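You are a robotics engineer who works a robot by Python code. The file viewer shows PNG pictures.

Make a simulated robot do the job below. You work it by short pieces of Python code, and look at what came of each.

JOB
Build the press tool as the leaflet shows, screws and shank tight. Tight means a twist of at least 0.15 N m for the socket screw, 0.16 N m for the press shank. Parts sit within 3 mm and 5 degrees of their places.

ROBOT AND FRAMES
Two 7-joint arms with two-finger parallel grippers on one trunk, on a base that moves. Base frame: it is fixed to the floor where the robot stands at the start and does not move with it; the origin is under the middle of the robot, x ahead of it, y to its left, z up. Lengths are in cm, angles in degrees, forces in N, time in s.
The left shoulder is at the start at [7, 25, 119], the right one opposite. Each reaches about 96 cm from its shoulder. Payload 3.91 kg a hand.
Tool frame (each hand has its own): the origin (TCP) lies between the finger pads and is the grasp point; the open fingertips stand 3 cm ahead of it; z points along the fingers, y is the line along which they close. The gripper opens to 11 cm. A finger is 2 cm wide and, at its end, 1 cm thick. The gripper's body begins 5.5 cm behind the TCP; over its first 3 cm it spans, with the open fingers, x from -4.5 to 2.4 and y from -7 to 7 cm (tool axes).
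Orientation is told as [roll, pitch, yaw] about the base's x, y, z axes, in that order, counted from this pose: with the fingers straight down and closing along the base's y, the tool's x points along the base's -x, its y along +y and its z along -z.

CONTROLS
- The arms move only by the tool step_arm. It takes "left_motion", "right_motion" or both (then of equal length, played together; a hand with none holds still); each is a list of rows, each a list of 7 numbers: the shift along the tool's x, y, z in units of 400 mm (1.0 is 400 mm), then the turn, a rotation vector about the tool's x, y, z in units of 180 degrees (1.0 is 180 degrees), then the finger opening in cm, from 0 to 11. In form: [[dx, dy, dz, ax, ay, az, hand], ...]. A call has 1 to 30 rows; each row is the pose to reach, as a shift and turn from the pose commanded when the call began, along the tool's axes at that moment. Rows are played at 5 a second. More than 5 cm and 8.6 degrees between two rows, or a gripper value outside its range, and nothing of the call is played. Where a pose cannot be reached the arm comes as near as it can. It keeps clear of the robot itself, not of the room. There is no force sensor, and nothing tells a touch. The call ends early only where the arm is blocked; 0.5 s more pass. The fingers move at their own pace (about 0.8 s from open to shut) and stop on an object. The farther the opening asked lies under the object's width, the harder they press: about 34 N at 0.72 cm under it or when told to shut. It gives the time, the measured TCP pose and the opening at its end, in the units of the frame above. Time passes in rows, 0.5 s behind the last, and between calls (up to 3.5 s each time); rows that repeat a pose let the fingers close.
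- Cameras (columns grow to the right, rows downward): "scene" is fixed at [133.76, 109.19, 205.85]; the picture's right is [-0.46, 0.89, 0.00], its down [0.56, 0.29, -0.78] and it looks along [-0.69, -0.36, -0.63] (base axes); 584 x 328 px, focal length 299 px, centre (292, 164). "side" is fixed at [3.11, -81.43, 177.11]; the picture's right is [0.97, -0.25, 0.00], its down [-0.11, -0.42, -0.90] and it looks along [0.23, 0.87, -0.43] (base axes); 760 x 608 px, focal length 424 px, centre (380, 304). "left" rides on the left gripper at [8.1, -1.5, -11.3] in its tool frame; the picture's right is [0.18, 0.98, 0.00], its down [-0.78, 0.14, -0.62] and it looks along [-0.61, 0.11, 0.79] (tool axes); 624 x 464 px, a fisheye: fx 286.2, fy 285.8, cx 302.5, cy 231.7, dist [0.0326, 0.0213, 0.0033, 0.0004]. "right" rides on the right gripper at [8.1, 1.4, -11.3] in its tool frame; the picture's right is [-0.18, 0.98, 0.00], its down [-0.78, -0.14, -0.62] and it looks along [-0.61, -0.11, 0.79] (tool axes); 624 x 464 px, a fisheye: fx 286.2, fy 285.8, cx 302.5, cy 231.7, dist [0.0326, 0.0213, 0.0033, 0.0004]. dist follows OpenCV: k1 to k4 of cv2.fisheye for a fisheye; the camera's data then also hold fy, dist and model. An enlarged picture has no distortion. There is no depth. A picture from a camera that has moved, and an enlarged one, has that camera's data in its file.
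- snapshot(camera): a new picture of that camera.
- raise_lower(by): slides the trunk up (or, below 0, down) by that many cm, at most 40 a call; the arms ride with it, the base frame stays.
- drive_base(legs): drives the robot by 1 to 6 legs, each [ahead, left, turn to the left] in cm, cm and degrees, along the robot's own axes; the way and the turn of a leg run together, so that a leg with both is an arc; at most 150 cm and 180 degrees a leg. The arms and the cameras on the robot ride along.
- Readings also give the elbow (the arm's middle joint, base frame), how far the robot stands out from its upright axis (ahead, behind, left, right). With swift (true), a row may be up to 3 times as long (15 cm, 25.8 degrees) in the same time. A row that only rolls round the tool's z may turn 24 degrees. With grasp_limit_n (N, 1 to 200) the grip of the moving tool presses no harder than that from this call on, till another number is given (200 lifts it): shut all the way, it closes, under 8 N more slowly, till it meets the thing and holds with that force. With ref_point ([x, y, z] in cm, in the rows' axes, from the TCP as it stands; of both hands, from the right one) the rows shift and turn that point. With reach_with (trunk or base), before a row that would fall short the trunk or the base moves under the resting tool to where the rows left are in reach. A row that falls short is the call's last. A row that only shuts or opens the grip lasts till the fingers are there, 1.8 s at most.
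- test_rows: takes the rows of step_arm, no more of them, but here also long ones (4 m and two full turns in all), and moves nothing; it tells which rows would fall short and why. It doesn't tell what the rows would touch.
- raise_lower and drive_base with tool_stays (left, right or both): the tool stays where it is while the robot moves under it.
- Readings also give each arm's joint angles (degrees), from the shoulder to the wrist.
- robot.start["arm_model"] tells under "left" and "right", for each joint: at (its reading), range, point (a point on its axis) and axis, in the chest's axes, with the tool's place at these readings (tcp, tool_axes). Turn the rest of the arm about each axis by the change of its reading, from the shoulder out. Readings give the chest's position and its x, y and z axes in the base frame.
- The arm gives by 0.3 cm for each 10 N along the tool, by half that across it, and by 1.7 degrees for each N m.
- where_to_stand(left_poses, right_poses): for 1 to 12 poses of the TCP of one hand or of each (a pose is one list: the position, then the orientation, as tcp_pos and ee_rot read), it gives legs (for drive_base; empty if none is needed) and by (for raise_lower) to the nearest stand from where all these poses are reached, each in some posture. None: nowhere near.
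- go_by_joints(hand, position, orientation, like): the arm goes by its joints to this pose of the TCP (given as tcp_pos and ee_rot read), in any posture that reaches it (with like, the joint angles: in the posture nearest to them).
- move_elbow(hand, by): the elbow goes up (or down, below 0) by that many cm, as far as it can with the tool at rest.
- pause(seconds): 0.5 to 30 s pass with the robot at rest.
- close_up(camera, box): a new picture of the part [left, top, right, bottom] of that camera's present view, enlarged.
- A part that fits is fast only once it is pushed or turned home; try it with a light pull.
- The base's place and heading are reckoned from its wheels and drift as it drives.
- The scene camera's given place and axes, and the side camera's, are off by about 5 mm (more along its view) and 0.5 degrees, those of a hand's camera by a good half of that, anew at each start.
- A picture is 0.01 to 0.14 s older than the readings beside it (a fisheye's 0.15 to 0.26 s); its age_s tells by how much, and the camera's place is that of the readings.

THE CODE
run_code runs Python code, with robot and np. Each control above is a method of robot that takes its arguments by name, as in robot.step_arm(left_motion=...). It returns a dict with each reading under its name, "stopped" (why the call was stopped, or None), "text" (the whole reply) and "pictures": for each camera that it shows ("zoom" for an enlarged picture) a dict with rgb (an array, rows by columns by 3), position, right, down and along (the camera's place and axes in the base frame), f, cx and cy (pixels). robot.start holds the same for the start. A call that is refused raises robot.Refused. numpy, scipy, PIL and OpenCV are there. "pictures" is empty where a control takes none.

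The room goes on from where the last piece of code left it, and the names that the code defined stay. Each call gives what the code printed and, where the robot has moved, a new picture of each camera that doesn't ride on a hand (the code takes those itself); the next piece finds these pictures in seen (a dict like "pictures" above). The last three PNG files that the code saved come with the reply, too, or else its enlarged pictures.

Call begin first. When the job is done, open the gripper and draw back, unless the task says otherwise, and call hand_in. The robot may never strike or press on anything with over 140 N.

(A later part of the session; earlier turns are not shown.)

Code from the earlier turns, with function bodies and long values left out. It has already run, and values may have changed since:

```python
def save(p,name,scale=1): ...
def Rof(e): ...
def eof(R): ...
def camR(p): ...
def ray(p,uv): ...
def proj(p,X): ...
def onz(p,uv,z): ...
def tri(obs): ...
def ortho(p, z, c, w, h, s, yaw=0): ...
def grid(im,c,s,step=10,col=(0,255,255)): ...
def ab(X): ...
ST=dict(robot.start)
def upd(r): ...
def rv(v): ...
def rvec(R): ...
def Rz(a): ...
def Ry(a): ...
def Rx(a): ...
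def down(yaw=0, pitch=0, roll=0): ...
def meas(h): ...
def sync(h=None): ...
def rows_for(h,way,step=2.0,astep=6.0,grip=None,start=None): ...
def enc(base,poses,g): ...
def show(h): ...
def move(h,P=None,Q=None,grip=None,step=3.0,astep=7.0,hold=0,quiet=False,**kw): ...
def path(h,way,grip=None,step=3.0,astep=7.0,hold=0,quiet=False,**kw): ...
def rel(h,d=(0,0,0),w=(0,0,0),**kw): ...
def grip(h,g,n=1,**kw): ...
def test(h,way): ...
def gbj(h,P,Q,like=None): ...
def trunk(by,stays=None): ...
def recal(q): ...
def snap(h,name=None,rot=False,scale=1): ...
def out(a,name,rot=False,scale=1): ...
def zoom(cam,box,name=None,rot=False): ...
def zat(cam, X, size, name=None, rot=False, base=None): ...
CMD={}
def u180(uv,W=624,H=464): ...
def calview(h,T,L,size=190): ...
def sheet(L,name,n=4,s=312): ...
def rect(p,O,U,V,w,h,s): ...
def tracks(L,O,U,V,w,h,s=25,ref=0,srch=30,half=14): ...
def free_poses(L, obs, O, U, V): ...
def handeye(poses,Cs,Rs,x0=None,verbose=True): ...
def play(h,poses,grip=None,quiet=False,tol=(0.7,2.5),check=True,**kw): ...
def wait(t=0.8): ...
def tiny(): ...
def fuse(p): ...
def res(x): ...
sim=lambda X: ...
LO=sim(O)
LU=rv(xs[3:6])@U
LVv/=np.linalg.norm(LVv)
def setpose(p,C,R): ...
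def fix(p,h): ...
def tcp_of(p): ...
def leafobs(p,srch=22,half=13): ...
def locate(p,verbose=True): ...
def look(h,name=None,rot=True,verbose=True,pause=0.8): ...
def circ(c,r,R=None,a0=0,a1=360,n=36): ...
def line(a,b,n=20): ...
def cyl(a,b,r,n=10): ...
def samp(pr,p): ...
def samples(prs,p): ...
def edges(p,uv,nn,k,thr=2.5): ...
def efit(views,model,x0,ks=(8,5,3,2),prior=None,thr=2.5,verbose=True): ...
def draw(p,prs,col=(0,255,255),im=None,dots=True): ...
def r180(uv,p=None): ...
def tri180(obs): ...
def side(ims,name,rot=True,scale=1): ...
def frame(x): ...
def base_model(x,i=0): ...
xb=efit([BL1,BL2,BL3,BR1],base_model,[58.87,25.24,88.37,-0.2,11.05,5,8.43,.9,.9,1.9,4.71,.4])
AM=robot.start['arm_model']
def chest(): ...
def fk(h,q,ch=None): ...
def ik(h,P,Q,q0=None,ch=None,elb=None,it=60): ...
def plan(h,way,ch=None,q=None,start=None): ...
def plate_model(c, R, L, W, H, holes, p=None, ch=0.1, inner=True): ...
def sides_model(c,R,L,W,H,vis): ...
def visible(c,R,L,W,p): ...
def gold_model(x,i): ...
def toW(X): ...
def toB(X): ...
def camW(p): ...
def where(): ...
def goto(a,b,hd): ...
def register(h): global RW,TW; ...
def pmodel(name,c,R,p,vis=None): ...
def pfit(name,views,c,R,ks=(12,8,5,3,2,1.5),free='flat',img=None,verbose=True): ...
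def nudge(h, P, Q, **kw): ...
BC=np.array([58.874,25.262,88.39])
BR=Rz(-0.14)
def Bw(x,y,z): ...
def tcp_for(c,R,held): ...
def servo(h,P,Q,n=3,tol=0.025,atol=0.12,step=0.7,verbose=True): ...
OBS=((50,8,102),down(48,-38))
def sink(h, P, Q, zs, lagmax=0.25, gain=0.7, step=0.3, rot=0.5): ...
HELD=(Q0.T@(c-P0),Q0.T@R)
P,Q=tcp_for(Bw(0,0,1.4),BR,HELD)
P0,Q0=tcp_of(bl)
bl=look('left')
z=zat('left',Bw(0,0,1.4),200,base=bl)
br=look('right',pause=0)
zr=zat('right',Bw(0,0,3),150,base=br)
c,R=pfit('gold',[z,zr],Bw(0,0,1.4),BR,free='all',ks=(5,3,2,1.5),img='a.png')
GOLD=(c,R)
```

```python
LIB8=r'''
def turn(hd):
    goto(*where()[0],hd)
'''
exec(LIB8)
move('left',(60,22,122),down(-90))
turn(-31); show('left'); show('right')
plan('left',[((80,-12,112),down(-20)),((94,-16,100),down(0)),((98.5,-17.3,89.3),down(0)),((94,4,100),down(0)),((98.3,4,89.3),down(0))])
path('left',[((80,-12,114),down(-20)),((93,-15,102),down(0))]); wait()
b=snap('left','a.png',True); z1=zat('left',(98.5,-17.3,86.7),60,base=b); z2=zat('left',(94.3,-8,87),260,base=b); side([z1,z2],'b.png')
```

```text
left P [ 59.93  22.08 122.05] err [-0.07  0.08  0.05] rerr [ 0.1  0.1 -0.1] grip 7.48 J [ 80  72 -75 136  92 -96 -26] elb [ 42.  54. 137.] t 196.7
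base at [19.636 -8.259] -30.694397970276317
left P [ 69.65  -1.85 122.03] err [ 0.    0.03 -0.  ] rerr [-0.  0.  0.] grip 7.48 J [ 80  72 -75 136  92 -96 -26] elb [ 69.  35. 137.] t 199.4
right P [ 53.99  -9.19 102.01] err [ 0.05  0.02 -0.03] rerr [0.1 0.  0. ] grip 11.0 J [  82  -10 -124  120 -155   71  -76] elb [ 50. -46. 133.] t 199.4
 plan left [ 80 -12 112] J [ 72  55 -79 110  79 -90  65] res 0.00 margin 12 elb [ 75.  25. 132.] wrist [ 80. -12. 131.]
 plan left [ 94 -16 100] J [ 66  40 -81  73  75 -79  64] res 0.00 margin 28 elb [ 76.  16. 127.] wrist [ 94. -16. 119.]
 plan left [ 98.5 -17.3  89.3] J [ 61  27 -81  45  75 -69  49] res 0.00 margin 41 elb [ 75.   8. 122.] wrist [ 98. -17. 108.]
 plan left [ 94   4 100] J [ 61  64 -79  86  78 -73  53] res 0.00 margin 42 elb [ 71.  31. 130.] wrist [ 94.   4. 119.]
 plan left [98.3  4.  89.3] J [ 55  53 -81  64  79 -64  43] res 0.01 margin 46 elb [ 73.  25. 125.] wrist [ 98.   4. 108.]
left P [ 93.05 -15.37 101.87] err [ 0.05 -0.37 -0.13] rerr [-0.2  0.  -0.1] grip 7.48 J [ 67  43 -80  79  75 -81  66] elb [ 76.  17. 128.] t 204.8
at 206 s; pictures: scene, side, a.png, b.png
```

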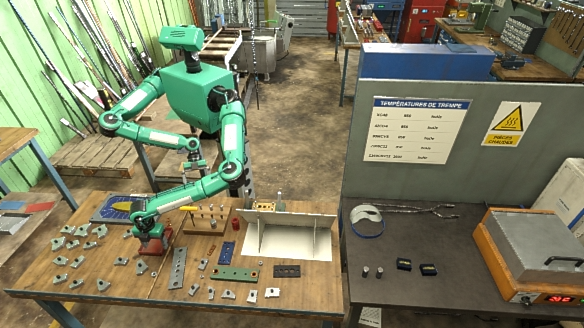

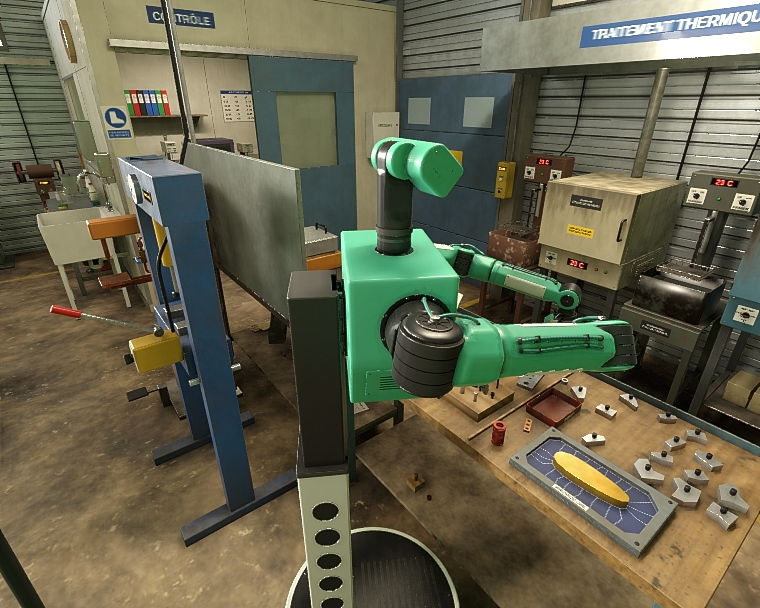

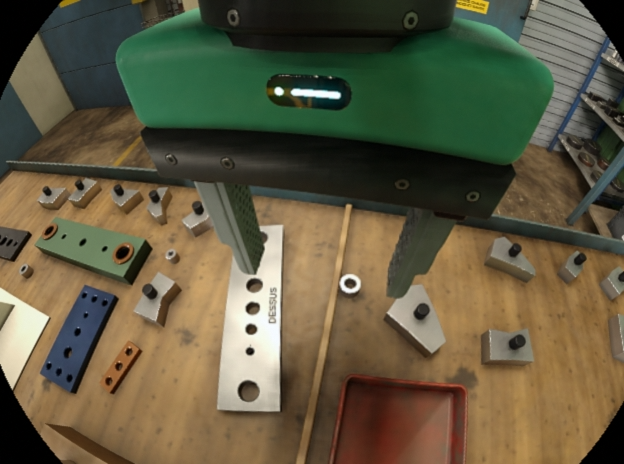

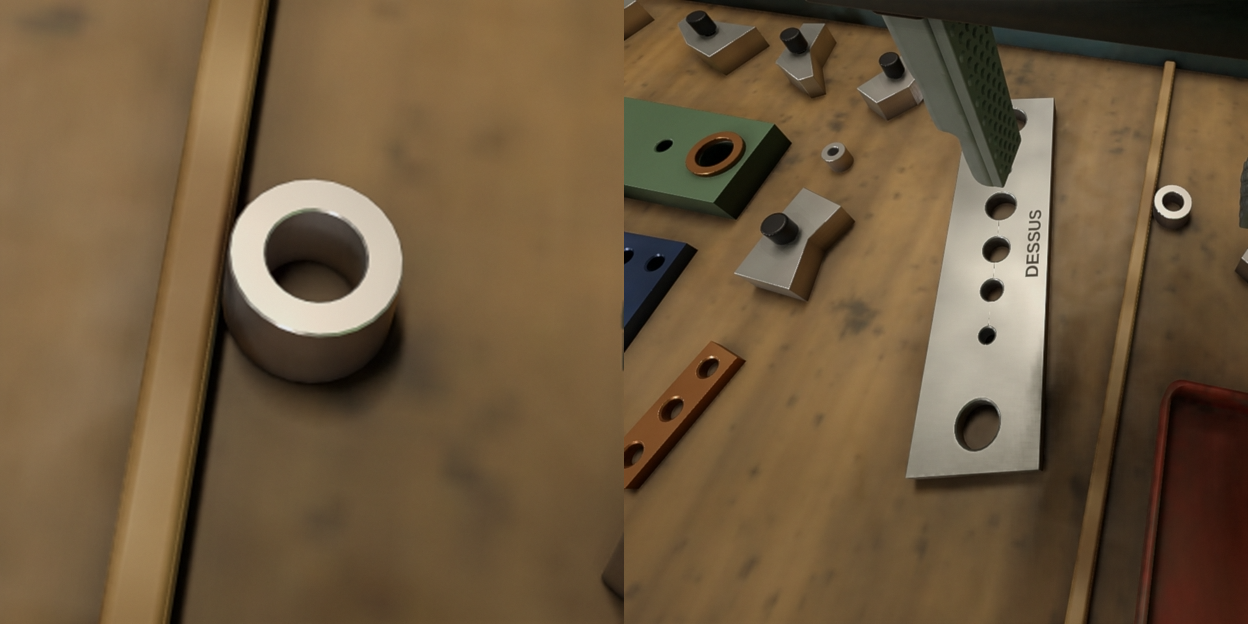

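```python
LIB9=r'''
def arc_to(c,r,R,p,half=70,away=False,n=24):
    v=R.T@(p['position']-c); a=np.degrees(np.arctan2(v[1],v[0]))+(180 if away else 0); return circ(c,r,R,a-half,a+half,n)
def ring_model(c,R,ro,ri,H,p,ch=0.0):
    m=[circ(c,ro,R,n=48),arc_to(c-R[:,2]*H,ro,R,p),cyl(c-R[:,2]*0.1,c-R[:,2]*(H-.1),ro,6)]
    if ri: m.append(circ(c,ri,R))
    return m
'''
exec(LIB9); open('lib9.py','w').write(LIB8+LIB9)
c0=onz(z1,r180((316,257)),87.4); print(c0,np.linalg.norm(onz(z1,r180((402,262)),87.4)-c0),np.linalg.norm(onz(z1,r180((369,259)),87.4)-c0))
move('left',(c0[0],c0[1],96),down(-90),grip=4.2); wait()
b=snap('left'); z3=zat('left',c0-[0,0,.5],80,base=b)
I3=np.eye(3); vs=[z1,z3]
x=efit(vs,lambda x,i:ring_model(x[:3]+(x[6:9] if i==0 else 0),I3,x[3],x[4],x[5],vs[i]),[*c0,1.08,.66,1.4,0,0,0],ks=(20,12,8,4,2),prior=[3]*6+[.01]*3)
side([draw(p,ring_model(x[:3]+(x[6:9] if i==0 else 0),I3,*x[3:6],p)) for i,p in enumerate(vs)],'a.png')
```

```text
[ 98.842 -17.347  87.4  ] 1.0705142484849217 0.6604348751900635
left P [ 99.   -17.52  95.99] err [ 0.15 -0.17 -0.01] rerr [-0.1  0.2  0.1] grip 4.17 J [ 68  33 -84  55  78 -74 -36] elb [ 76.  10. 126.] t 208.8
 efit [ 98.987 -17.398  87.338   1.104   0.632   1.302  -0.      0.051  -0.188] inl 189 / 240 med 0.33
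at 210 s; pictures: scene, side, a.png
```

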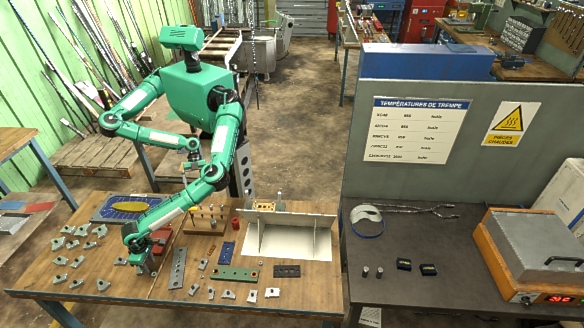

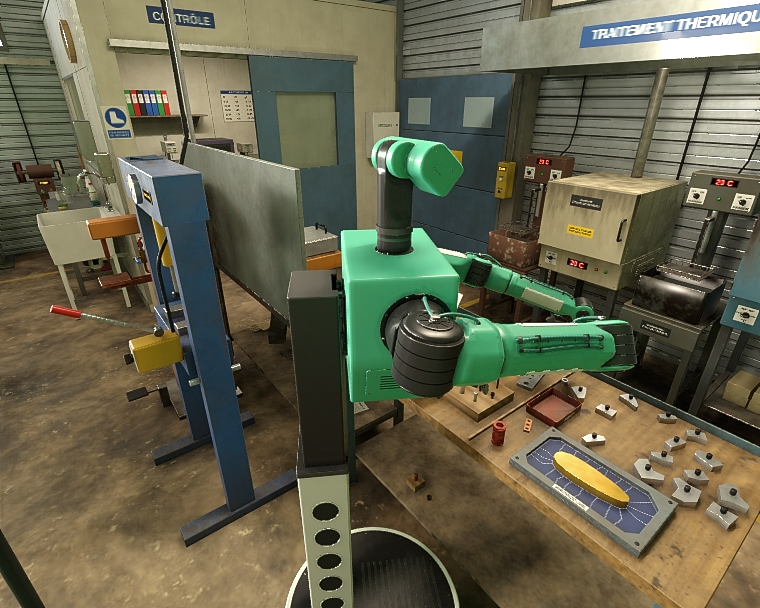

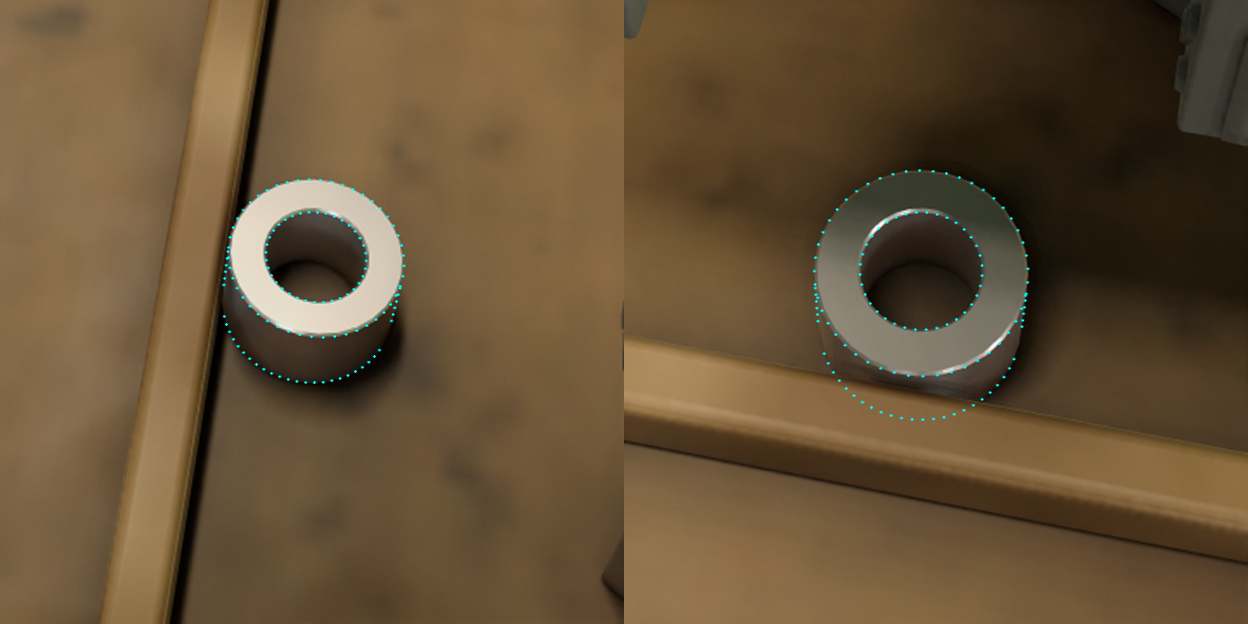

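```python
Pg=np.array([x[0],x[1]-0.05,89.68]); Qg=down(-90)
nudge('left',Pg+[0,0,1.5],Qg,step=1.5); wait(); nudge('left',Pg,Qg,step=0.5); wait(0.5)
b=snap('left'); P,Q=tcp_of(b); print(P-Pg)
z=zat('left',P+Q@[0,0,2.6],120,base=b)
grip('left',0); rel('left',(0,0,3),step=0.8); wait()
b=snap('left'); P,Q=tcp_of(b); z2=zat('left',P+Q@[0,0,2.8],90,base=b)
def rfit(views,c,R,ro,ri,H,tilt=True,ks=(12,8,5,3,2),img=None,e=0.02):
    get=lambda x:(c+x[:3],rv([x[3],x[4],0])@R if tilt else R)
    x=efit(views,lambda x,i:ring_model(*get(x),ro,ri,H,views[i]),np.zeros(5),ks=ks,prior=[1,1,1,3,3])
    if img: side([draw(p,ring_model(*get(x),ro,ri,H,p)) for p in views],img)
    return get(x)
c,R=rfit([z2],P+Q@[0,0,2.32],I3,1.1,0.63,1.34,tilt=False); print(Q.T@(c-P))
side([z,draw(z2,ring_model(c,R,1.1,.63,1.34,z2))],'a.png')
```

```text
left P [ 98.83 -17.45  91.35] err [-0.   -0.18  0.13] rerr [-0.  -0.1  0.2] grip 4.17 J [ 65  30 -86  50  78 -69 -38] elb [ 76.   9. 124.] t 210.9
left P [ 99.06 -17.35  89.63] err [ 0.05 -0.09  0.02] rerr [ 0.  -0.1 -0.2] grip 4.17 J [ 64  28 -86  46  79 -68 -40] elb [ 75.   8. 123.] t 213.4
[ 0.182  0.091 -0.085]
left P [ 99.01 -17.36  89.65] err [-0.   -0.1   0.04] rerr [ 0.1  0.  -0.2] grip 2.09 J [ 64  28 -86  46  79 -68 -40] elb [ 75.   8. 123.] t 214.5
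left P [ 99.07 -17.29  92.7 ] err [ 0.06 -0.03  0.09] rerr [ 0.1  0.  -0.2] grip 2.09 J [ 66  30 -85  51  78 -71 -38] elb [ 76.   9. 125.] t 215.7
 efit [ 0.05  -0.098  0.038  0.     0.   ] inl 93 / 120 med 0.3
[-0.098  0.051  2.282]
at 217 s; pictures: scene, side, a.png
```

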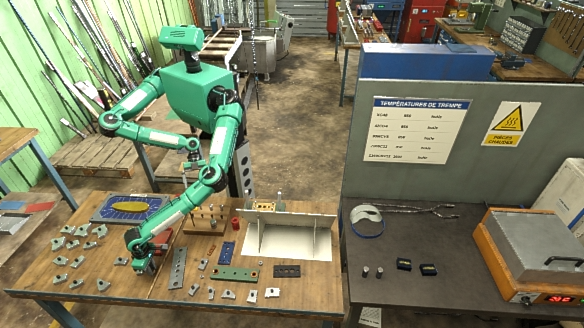

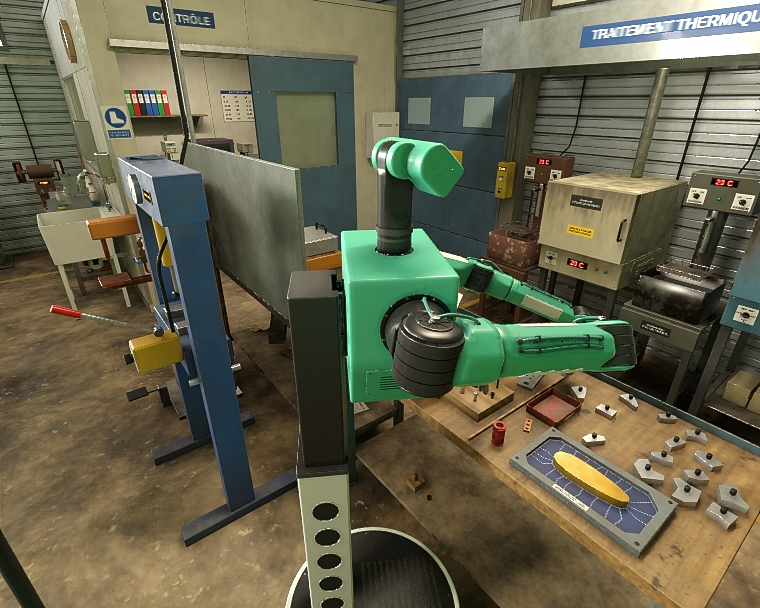

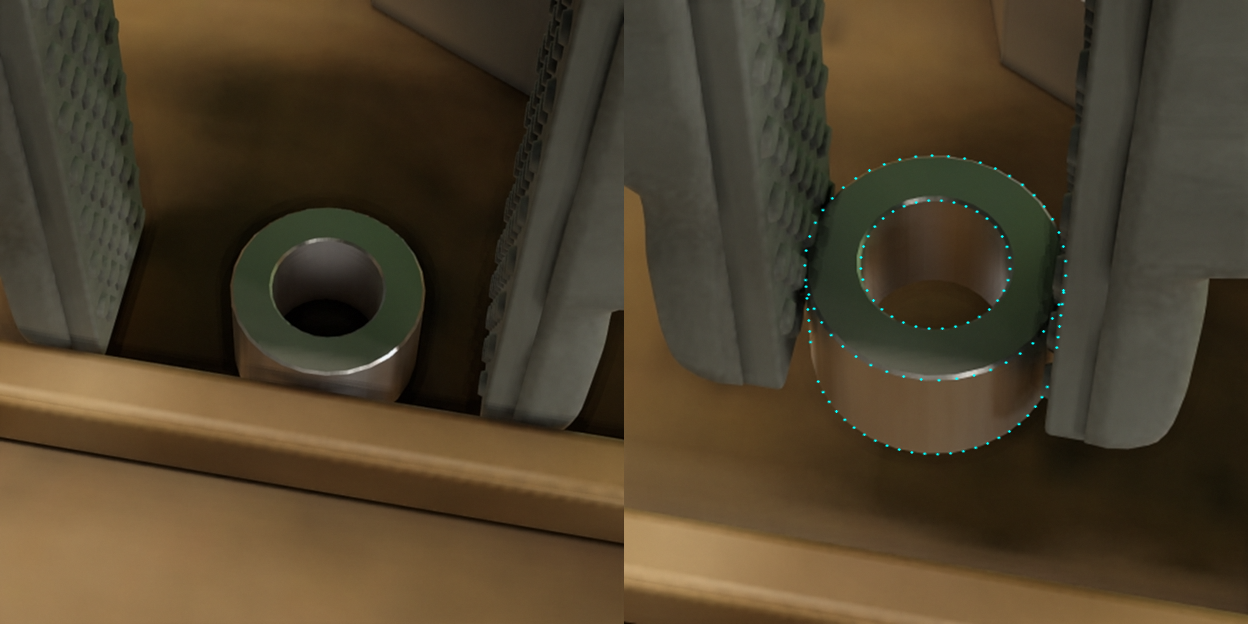

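```python
HELD=(Q.T@(c-P),Q.T@R)
def back(yaw=-90):
    # from a far pick at a turned stand to above the base
    P=CMD['left'][0]; hd=where()[1]
    move('left',(P[0],P[1],108),step=3,quiet=True)
    t=np.r_[where()[0],0]+Rz(hd)@[41,31,0]; t[2]=120
    move('left',t,down(yaw+hd),quiet=True)
    turn(-0.6); move('left',(59,25.3,112),down(yaw),quiet=True); register('left'); show('left')
back()
GC,GRot=GOLD; GC=np.array([GC[0],GC[1],89.81]); GRot=Rz(-0.22)
hole=GC+GRot@[0,-2.3,0]
Qd=down(-90); P=hole+[0,0,1.4+0.6]-Qd@HELD[0]
move('left',P+[0,0,8],Qd,step=2); bl=servo('left',P+[0,0,8],Qd,n=1)
rel('left',(0,0,-4),step=1.5); bl=look('left'); br=look('right','b.png',pause=0); P0,Q0=tcp_of(bl); print(P0-P)
c=P0+Q0@HELD[0]; z=zat('left',c-[0,0,.5],90,base=bl); zr=zat('right',c-[0,0,.5],50,base=br)
c,R=rfit([z,zr],c,I3,1.1,.63,1.34,img='a.png'); print(Q0.T@(c-P0),rvec(R))
```

```text
base at [20.108 -7.786] -0.49439797027631727
 located left 269 marks, px 0.03 shift [ 0.12  0.02 -0.03 -0.    0.06  0.05]
registered [ 0.13  0.02 -0.02] [ 0.  0. -0.]
left P [ 59.28  25.3  112.1 ] err [ 0.14 -0.03  0.1 ] rerr [ 0.2 -0.  -0.2] grip 2.09 J [ 70  77 -84 134  77 -84 -32] elb [ 38.  55. 136.] t 226.8
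left P [ 58.96  22.73 102.12] err [ 0.12 -0.32  0.03] rerr [ 0.1 -0.  -0.2] grip 2.09 J [ 62  70 -92 129  64 -75 -27] elb [ 41.  54. 132.] t 228.4
  servo err [-0.036  0.24  -0.024] [-0.13  0.08  0.29]
  servo err [-0.03  -0.064 -0.016] [-0.06  0.01 -0.2 ]
left P [58.75 23.31 98.12] err [-0.05  0.03  0.05] rerr [ 0.1  0.  -0.1] grip 2.09 J [ 58  68 -93 126  60 -71 -27] elb [ 41.  53. 130.] t 231.5
 located left 174 marks, px 0.04 shift [ 0.02 -0.08 -0.09  0.02  0.16  0.08]
 located right 114 marks, px 0.02 shift [ 0.05 -0.07 -0.06 -0.01 -0.04  0.01]
[-0.013  0.213  3.997]
 efit [-0.009  0.042  0.083 -0.698 -0.124] inl 128 / 240 med 0.6
[-0.056  0.042  2.199] [-0.698 -0.124  0.   ]
at 232 s; pictures: scene, side, b.png, a.png
```

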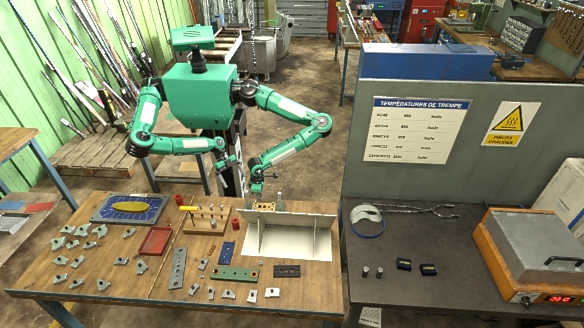

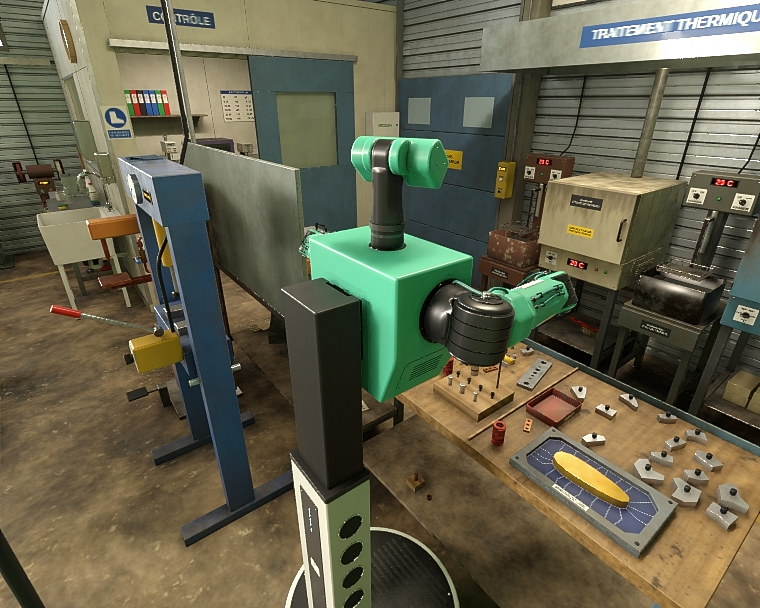

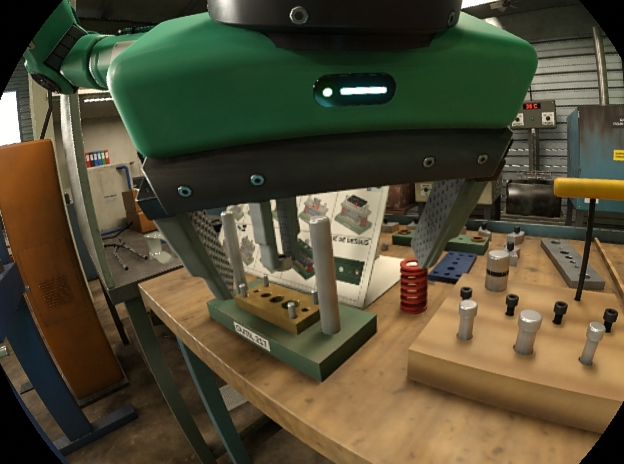

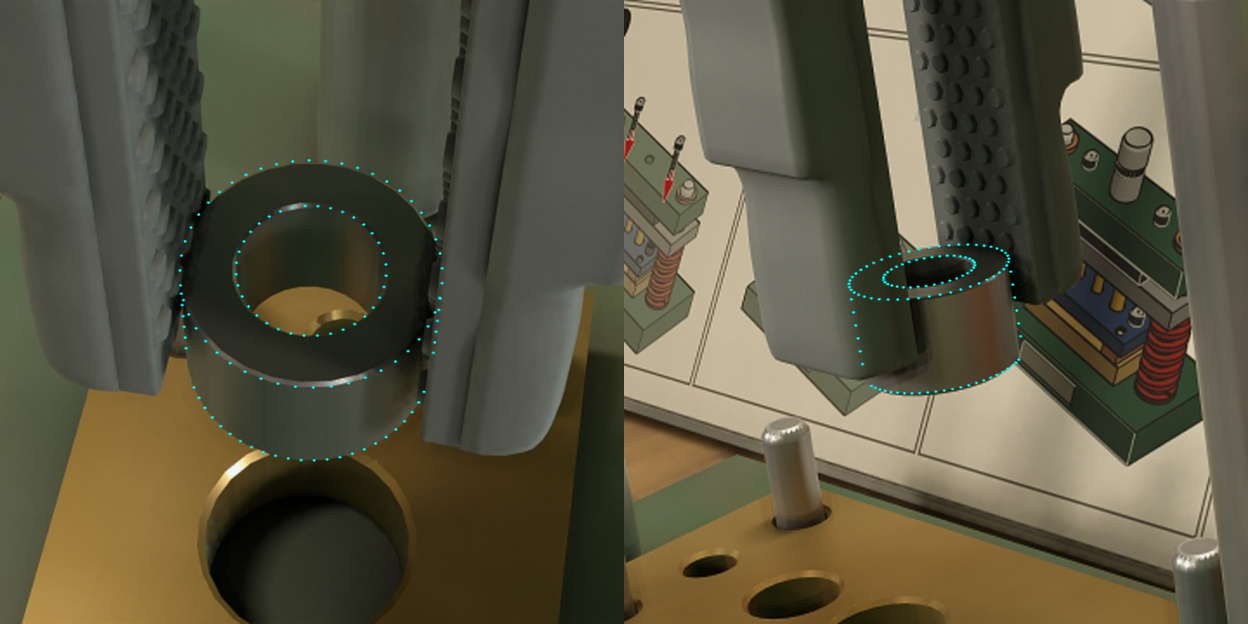

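```python
HELD=(Q0.T@(c-P0),Q0.T@R)
P=hole+[0,0,1.4+0.35]-Qd@HELD[0]
move('left',CMD['left'][0]+(P-P0),step=1,quiet=True); bl=servo('left',P,Qd,atol=0.4,tol=0.03)
bl=sink('left',P,Qd,[P[2]-0.3,P[2]-0.55,92.9])
br=look('right',pause=0); z=zat('left',hole+[0,0,.5],110,base=bl); zr=zat('right',hole+[0,0,.5],55,base=br); side([z,zr],'a.png')
```

```text
servo err [ 0.036 -0.04  -0.031] [-0.09 -0.05 -0.21]
  servo err [-0.077 -0.036 -0.016] [-0.08 -0.01 -0.22]
  servo err [ 0.012 -0.025  0.054] [ 0.37 -0.14  0.22]
  servo err [ 0.014  0.04  -0.023] [-0.15  0.33  0.14]
  z 93.46 lag -0.07 xy [-0.031  0.072] rot [ 0.14 -0.24 -0.23] grip 2.09
  z 93.21 lag -0.03 xy [ 0.022 -0.026] rot [0.04 0.29 0.28] grip 2.09
  z 92.90 lag -0.06 xy [ 0.001 -0.025] rot [ 0.03 -0.11 -0.22] grip 2.09
 located right 63 marks, px 0.02 shift [ 0.06 -0.08 -0.07 -0.02 -0.02  0.01]
at 243 s; pictures: scene, side, a.png
```

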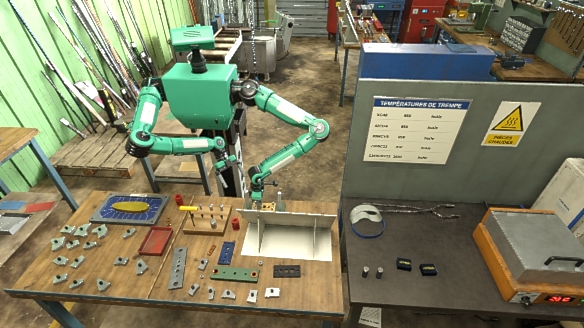

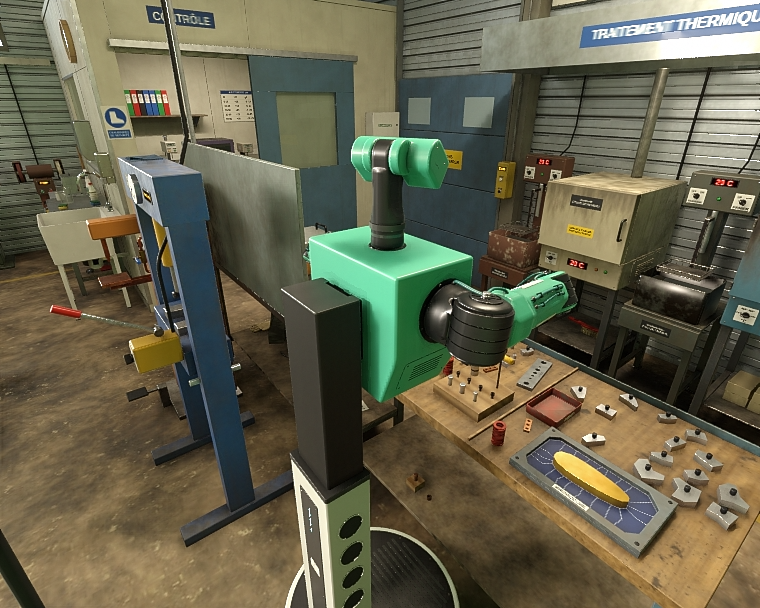

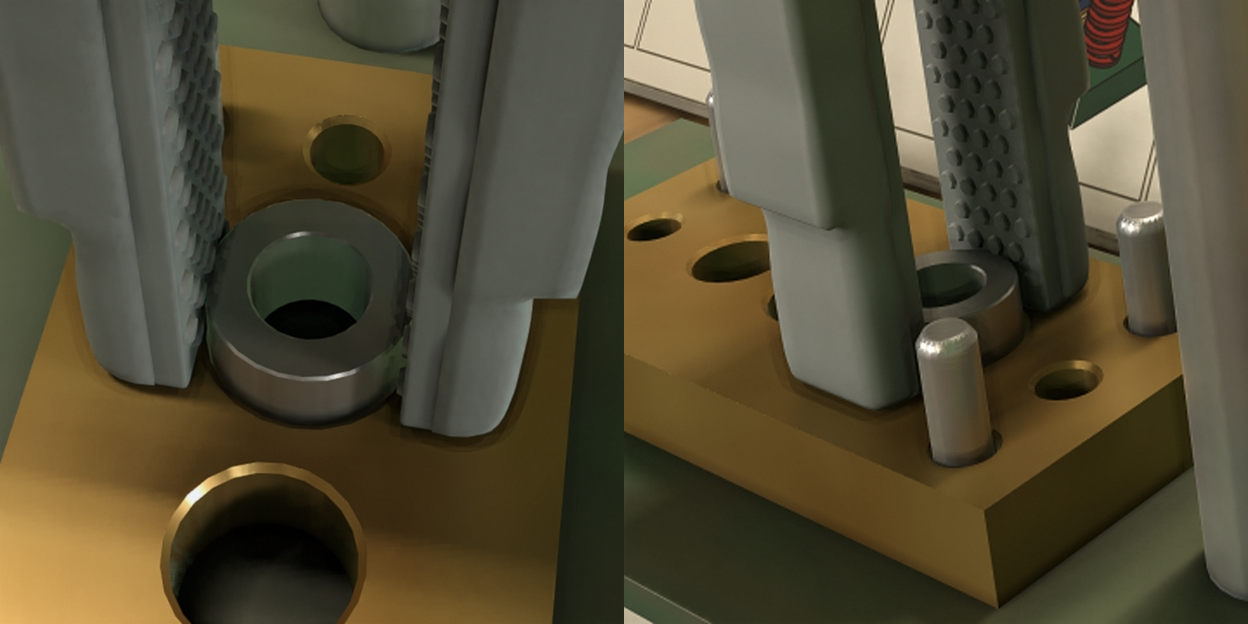

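```python
grip('left',3.2); rel('left',(0,0,2.5),step=1); bl=look('left')
br=look('right',pause=0); z=zat('left',hole,110,base=bl); zr=zat('right',hole+[0,0,.5],55,base=br); side([z,zr],'a.png')
```

```text
left P [58.92 22.96 92.98] err [0.12 0.03 0.12] rerr [ 0.1  0.  -0.3] grip 3.18 J [ 53  65 -95 120  55 -66 -26] elb [ 42.  52. 128.] t 243.3
left P [58.82 23.02 95.41] err [0.01 0.1  0.05] rerr [ 0.1 -0.1 -0.3] grip 3.18 J [ 55  67 -94 123  57 -69 -27] elb [ 42.  53. 129.] t 244.4
 located left 139 marks, px 0.04 shift [-0.05 -0.04 -0.03  0.02  0.07 -0.01]
 located right 86 marks, px 0.03 shift [ 0.05 -0.08 -0.07 -0.02 -0.03  0.01]
at 245 s; pictures: scene, side, a.png
```

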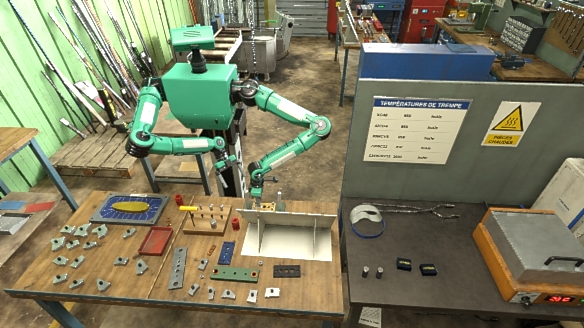

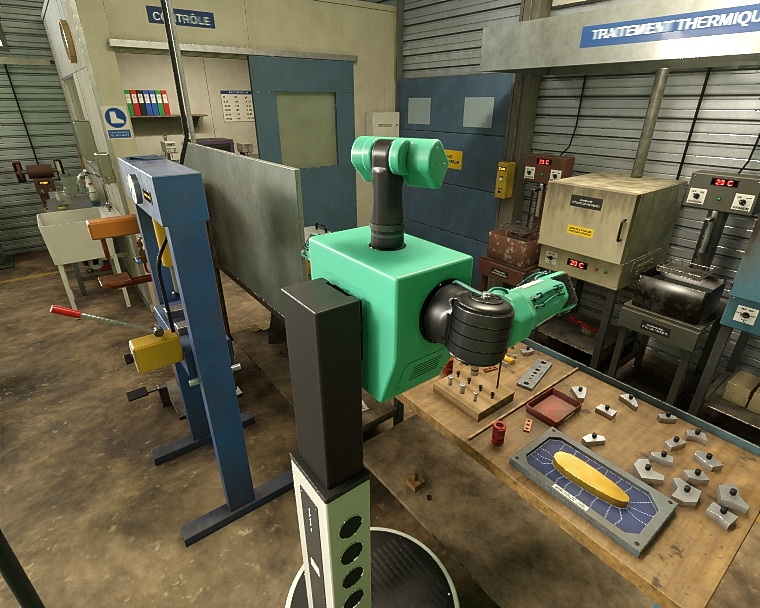

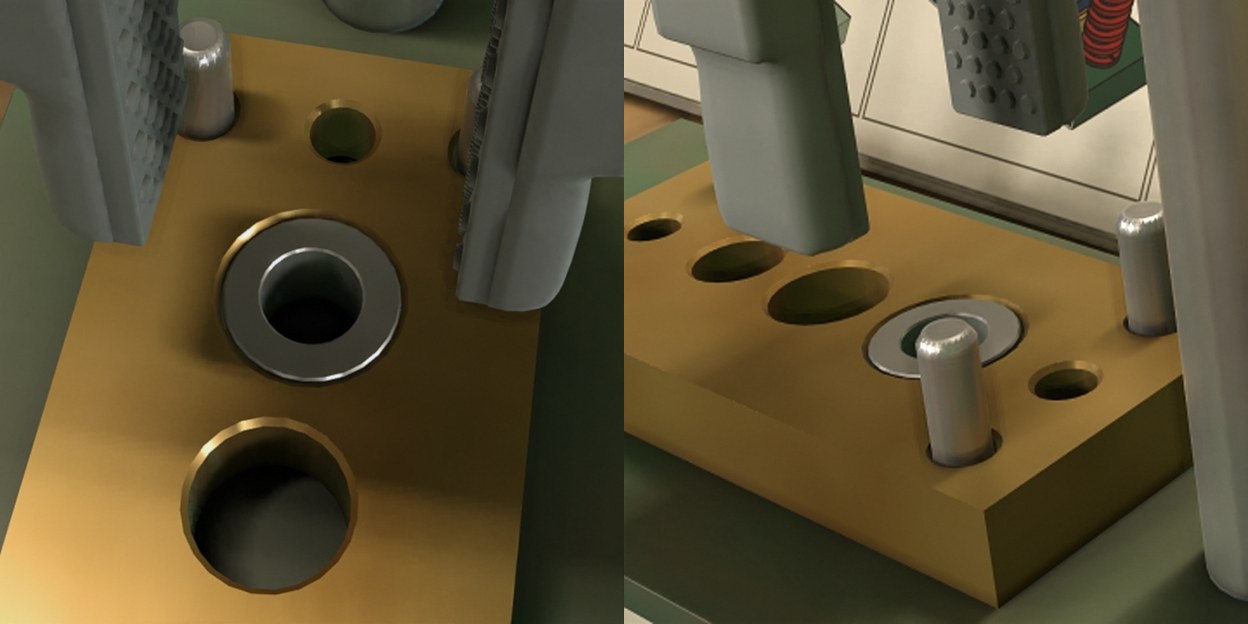

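```python
LIB10=r'''
def leaf_dist(X):
    X=np.atleast_2d(X); u=np.clip((X-LO)@LU,0,42.3); v=np.clip((X-LO)@LVv,-0.3,30.5)
    return np.linalg.norm(X-(LO+u[:,None]*LU+v[:,None]*LVv),axis=1)
def seg(a,b,n=14): return a+(b-a)*np.linspace(0,1,n)[:,None]
def clear(h,q,ch=None):
    p,R,pts,ax=fk(h,q,ch); fa=(pts[5]-pts[4])/np.linalg.norm(pts[5]-pts[4])
    arm=np.r_[seg(pts[1],pts[3]),seg(pts[3],pts[4],5),seg(pts[5]-fa*36,pts[5],25)]
    hand=p+np.array([[x,y,z] for x in(-2.5,2.5) for y in(-7,0,7) for z in(-5.5,-10.5)]+[[-4.5,y,z] for y in(-2,2) for z in(-5.5,-10.5)]+[[10.6,y,z] for y in(-3,3) for z in(-11,-14.3)])@R.T
    key=seg(np.array([71,-12,101.]),np.array([71,-2,101.]))
    return float(leaf_dist(arm).min()-5.5),float(leaf_dist(hand).min()),float(np.linalg.norm(arm[:,None]-key[None],axis=2).min()-7)
def chest_at(hd,z,ab=None):
    ab=where()[0] if ab is None else ab
    return np.r_[ab,z]+Rz(hd)@[0.4,0.1,0],Rz(hd)
def best(h,P,Q,ch,q0=(75,50,-85,80,75,-70,0)):
    q,e,m,pts=ik(h,P,Q,q0,ch); outl=[]
    if e>0.1: return 'no reach'
    for up in range(0,40,4):
        q,e,m,p2=ik(h,P,Q,q,ch,elb=pts[3]+[0,0,up*1.5]); q,e,m,p2=ik(h,P,Q,q,ch)
        if m>3: outl.append((np.round(clear(h,q,ch),1),q.round().astype(int),p2[3].round()))
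    return (outl[0],outl[-1]) if outl else 'limits'
'''
exec(LIB10); open('lib10.py','w').write(LIB10)
for nm,P,Q in [('S',(98.3,3.9,89.7),down(-90)),('M',(89.6,28.2,89.7),down(-90)),('M15',(90.4,28.2,89.7),rv([0,15,0])@down(-180)),('black',(93,40.3,89.3),down(-90))]:
  for hd in(-30,-45,-60):
    for z in (137,149):
        r=best('left',P,Q,chest_at(hd,z)); print(nm,hd,z,r if isinstance(r,str) else ' | '.join(' '.join(map(str,t)) for t in r))
tiny()
```

```text
S -30 137 [ 0.8 16.2 20.2] [ 63  54 -90  67  83 -63 -45] [ 74.  26. 126.] | [ 7.5 16.2 21.4] [  89   46 -140   67  114  -44  -48] [ 78.  20. 135.]
S -30 149 [ 4.3 16.2 20. ] [ 53  42 -90  47  87 -54 -54] [ 73.  20. 131.] | [ 9.5 16.2 21.2] [  71   36 -139   47  128  -38  -61] [ 77.  14. 137.]
S -45 137 [ 4.2 16.2 21.2] [ 56  75 -92  78  89 -54 -42] [ 77.  25. 130.] | [ 8.2 16.2 21.7] [  92   70 -142   78  105  -41  -44] [ 80.  21. 136.]
S -45 149 [ 7.3 16.2 21.3] [ 46  63 -93  60  94 -44 -49] [ 78.  19. 135.] | [11.7 16.2 21.8] [  72   56 -143   60  129  -29  -59] [ 81.  12. 140.]
S -60 137 [ 8.7 16.2 21.7] [  51   93 -102   83  102  -40  -46] [ 80.  19. 137.] | [13.5 16.2 21.9] [-54 108 -21  83 143 -22 -67] [ 84.   9. 142.]
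S -60 149 [11.6 16.2 21.9] [  37   78 -101   66  115  -29  -56] [ 82.  13. 141.] | [13.3 16.2 21.9] [  63   74 -139   66  137  -23  -67] [ 84.   9. 142.]
M -30 137 [-3.3  6.5 29.3] [ 55  81 -94  82  90 -50 -59] [ 64.  41. 132.] | [-2.4  6.5 29.3] [  87   78 -134   82   98  -44  -60] [ 66.  39. 135.]
M -30 149 [-2.1  6.5 29.3] [ 44  68 -95  64  96 -40 -66] [ 67.  36. 137.] | [-0.6  6.5 29.3] [  72   61 -143   64  127  -26  -76] [ 72.  31. 141.]
M -45 137 [-1.5  6.5 29.3] [  51   97 -108   85  105  -35  -66] [ 69.  35. 139.] | [ 0.   6.5 29.3] [-41 105 -36  85 144 -20 -88] [ 75.  27. 143.]
M -45 149 [-0.4  6.5 29.3] [  35   81 -105   68  124  -24  -79] [ 74.  30. 142.] | [ 0.1  6.5 29.3] [  61   78 -140   68  143  -19  -90] [ 76.  27. 143.]
M -60 137 [-0.9  6.5 29.3] [  68  112 -136   83  121  -28  -82] [ 71.  29. 141.] | [ 0.1  6.5 29.3] [  40  105 -123   83  156  -20 -105] [ 76.  24. 143.]
M -60 149 limits
M15 -30 137 [-1.2 11.4 32.1] [  53   74  -89   68  100  -68 -160] [ 67.  38. 129.] | [ 1.3 11.4 32.2] [  87   69 -140   68  120  -57 -165] [ 71.  35. 135.]
M15 -30 149 limits
M15 -45 137 [ 1.8 11.4 32.2] [  48   91 -102   73  118  -54 -168] [ 72.  33. 136.] | [ 1.9 11.4 32.2] [  12   91  -68   73  120  -53 -168] [ 72.  33. 136.]
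M15 -45 149 limits
M15 -60 137 limits
M15 -60 149 limits
black -30 137 [-2.1  9.4 40.3] [ 51  80 -94  61 107 -50 -85] [ 64.  41. 131.] | [-1.   9.4 40.3] [  79   78 -132   61  120  -45  -88] [ 66.  39. 134.]
black -30 149 [-1.1  9.4 39. ] [ 37  64 -88  38 118 -45 -98] [ 67.  35. 134.] | [ 0.4  9.4 38.5] [  57   60 -137   38  158  -38 -110] [ 70.  31. 136.]
black -45 137 [ 0.4  9.4 37.1] [  56   94 -122   63  138  -37 -101] [ 70.  34. 137.] | [ 1.3  9.4 36.6] [ -39   96  -39   63  159  -33 -113] [ 73.  31. 138.]
black -45 149 limits
black -60 137 limits
black -60 149 limits
at 245 s; pictures: a.png
```

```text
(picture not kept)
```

```python
def search(h,P,Q,ch,seeds):
    res=[]
    for q0 in seeds:
        q,e,m,pts=ik(h,P,Q,q0,ch,it=100)
        if e>0.1: continue
        for up in (0,4,8,14,25,50):
            q,e,m,p2=ik(h,P,Q,q,ch,elb=pts[3]+[0,0,up],it=25); q,e,m,p2=ik(h,P,Q,q,ch)
            qq=(q+180)%360-180; rg=np.array(AM[h]['range']); m=np.minimum(qq-rg[:,0],rg[:,1]-qq).min()
            if m>8 and e<0.1: res.append((round(clear(h,q,ch)[0],1),qq.round().astype(int),p2[3].round()))
    return max(res,key=lambda t:t[0]) if res else None
for nm,P,Qs in [('M',(89.6,28.2,89.7),[down(-90),down(-180)]),('M20',(90.6,28.2,89.6),[rv([0,20,0])@down(-180),rv([0,20,0])@down(0)]),('black',(93,40.3,89.3),[down(-90),down(90)])]:
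  L=[]
  for b_ in (-8,12):
   for hd in(-45,-60,-80):
    for z in (130,137,147):
      for j,Q in enumerate(Qs):
        for k,sd_ in enumerate([(60,90,-100,80,110,-40,-60),(60,90,-100,80,-70,40,100)]):
          r=search('left',P,Q,chest_at(hd,z,(20,b_)),[sd_])
          if r: L.append((r[0],k,b_,hd,z,j,r[1],r[2]))
  for k in (0,1):
    for t in sorted([l for l in L if l[1]==k],key=lambda t:-t[0])[:3]: print(nm,*t)
tiny()
```

```text
M 1.0 0 12 -60 137 0 [-27 105 -50  98 115 -14 -46] [ 81.  34. 144.]
M 1.0 0 12 -60 137 1 [ -26  105  -50   98  115  -14 -136] [ 81.  34. 144.]
M 0.9 0 12 -60 147 0 [  44   87 -116   85   98  -19  -37] [ 81.  37. 144.]
M 1.0 1 12 -60 137 0 [-27 105 -50  98 -65  14 134] [ 81.  34. 144.]
M 1.0 1 12 -60 137 1 [-26 105 -50  98 -65  14  44] [ 81.  34. 144.]
M 0.9 1 12 -60 147 0 [  56   87 -129   85  -80   18  142] [ 81.  36. 144.]
M20 7.1 0 12 -80 147 0 [  14   82 -124   64 -155  -42  149] [ 85.  16. 140.]
M20 7.1 0 12 -80 147 1 [  17   82 -128   64 -154  -42  -31] [ 85.  15. 140.]
M20 6.6 0 12 -60 137 1 [-49 104 -28  82 153 -40   9] [ 83.  31. 142.]
M20 7.1 1 12 -80 147 0 [  14   82 -124   64   25   42  -31] [ 85.  16. 140.]
M20 7.1 1 12 -80 147 1 [  24   81 -136   64   29   42  147] [ 85.  15. 140.]
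M20 6.6 1 12 -60 137 0 [-49 104 -28  82 -27  40   9] [ 83.  31. 142.]
black 3.1 0 12 -60 137 0 [  2 101 -84  84 154 -19 -95] [ 79.  38. 143.]
black 3.0 0 12 -60 137 1 [  7 101 -88  84 151 -19  88] [ 79.  39. 143.]
black 2.5 0 12 -60 130 0 [ 11 110 -89  91 147 -23 -89] [ 77.  40. 142.]
black 3.4 1 12 -60 147 0 [  51   85 -139   70   -9   17   72] [ 81.  36. 143.]
black 3.3 1 12 -60 147 1 [  36   86 -121   70  -16   18 -103] [ 80.  37. 143.]
black 3.1 1 12 -60 137 0 [  2 101 -84  84 -26  19  85] [ 79.  38. 143.]
at 245 s; pictures: a.png
```

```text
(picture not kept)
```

```python
def clr(h='left'): print(' clearance arm/hand/key',np.round(clear(h,ST[h+'_joint angles']),1))
move('left',(58.9,23,108),quiet=True); move('left',(60,22,122),down(-90),quiet=True)
turn(-55); show('left')
path('left',[((85,-8,116),down(-100)),((96,2,108),down(-90))]); clr(); wait()
b=snap('left','a.png',True); z1=zat('left',(98.3,3.9,86.7),60,base=b); side([z1],'b.png')
q=plan('left',[((98.3,3.9,89.7),down(-90))]); print(clear('left',q))
```

```text
base at [19.652 -8.196] -53.59698697731398
left P [ 68.05 -22.37 122.14] err [0.05 0.02 0.02] rerr [ 0.1  0.  -0. ] grip 3.18 J [ 81  72 -76 136  92 -96 -26] elb [ 83.  12. 138.] t 251.8
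left P [ 95.91   1.93 107.82] err [-0.09 -0.07 -0.18] rerr [-0.2 -0.   0. ] grip 3.18 J [ 67 100 -89 100  90 -67 -37] elb [ 73.  28. 141.] t 255.8
 clearance arm/hand/key [15.9 13.6 29.1]
 plan left [98.3  3.9 89.7] J [  56   84 -104   79   97  -43  -44] res 0.00 margin 43 elb [ 79.  21. 136.] wrist [ 98.   4. 109.]
(7.655163609937793, 16.232168183943756, 21.611676196901872)
at 257 s; pictures: scene, side, a.png, b.png
```

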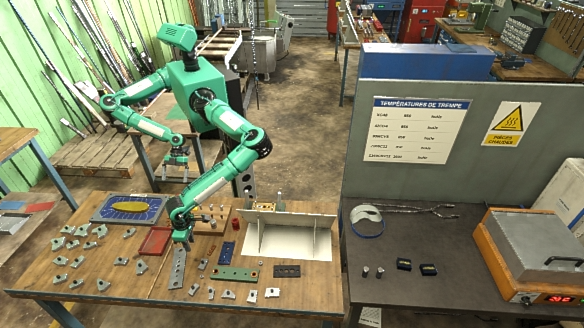

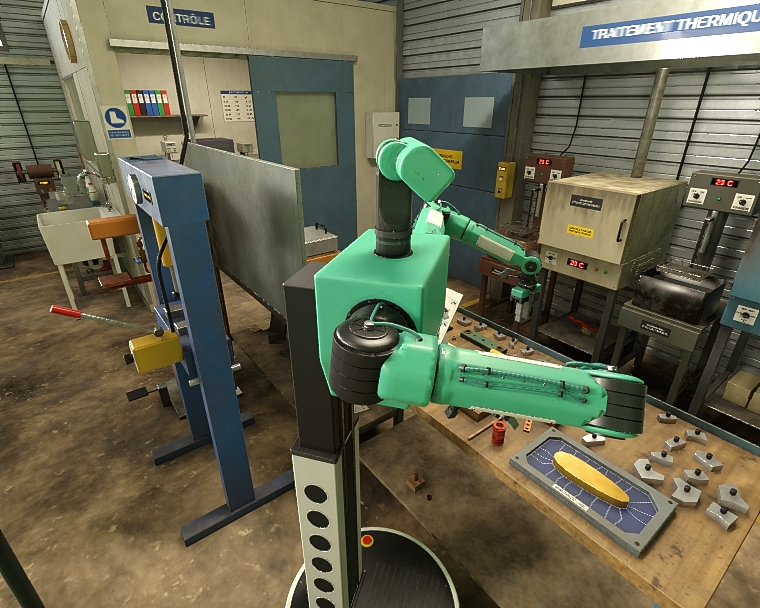

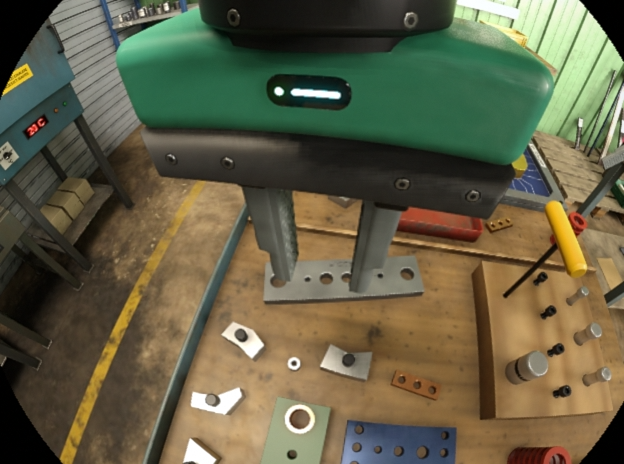

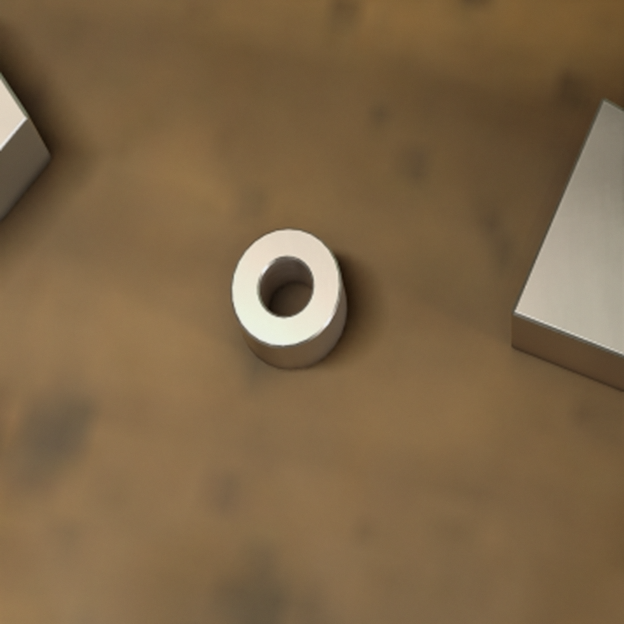

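```python
c0=onz(z1,r180((286,287)),87.38); print(c0,np.linalg.norm(onz(z1,r180((340,289)),87.4)-c0),np.linalg.norm(onz(z1,r180((314,288)),87.4)-c0))
print('neighbours',onz(z1,r180((513,316)),88),onz(z1,r180((604,101)),88),onz(z1,r180((26,119)),88))
move('left',(c0[0],c0[1],95),down(-90),grip=2.8); wait(); clr()
b=snap('left'); z3=zat('left',c0-[0,0,.5],70,base=b); z4=zat('left',c0,200,base=b)
vs=[z1,z3]
x=efit(vs,lambda x,i:ring_model(np.r_[x[:2],87.36]+(np.r_[x[4:6],0] if i==0 else 0),I3,x[2],x[3],1.32,vs[i]),[*c0[:2],.7,.35,0,0],ks=(20,12,8,4,2),prior=[3]*4+[.1]*2)
side([draw(z3,ring_model(np.r_[x[:2],87.36],I3,x[2],x[3],1.32,z3)),z4],'a.png')
```

```text
[98.62   4.026 87.38 ] 0.6850691907375112 0.356584292753663
neighbours [95.717  3.96  88.   ] [95.021  1.244 88.   ] [102.324   2.82   88.   ]
left P [98.55  3.88 94.73] err [-0.07 -0.15 -0.27] rerr [-0.3  0.1  0.1] grip 2.75 J [ 57  90 -98  84  95 -50 -43] elb [ 78.  23. 138.] t 258.2
 clearance arm/hand/key [ 9.6 14.1 23.9]
 efit [98.61   3.914  0.696  0.331  0.01   0.115] inl 182 / 240 med 0.5
at 259 s; pictures: scene, side, a.png
```

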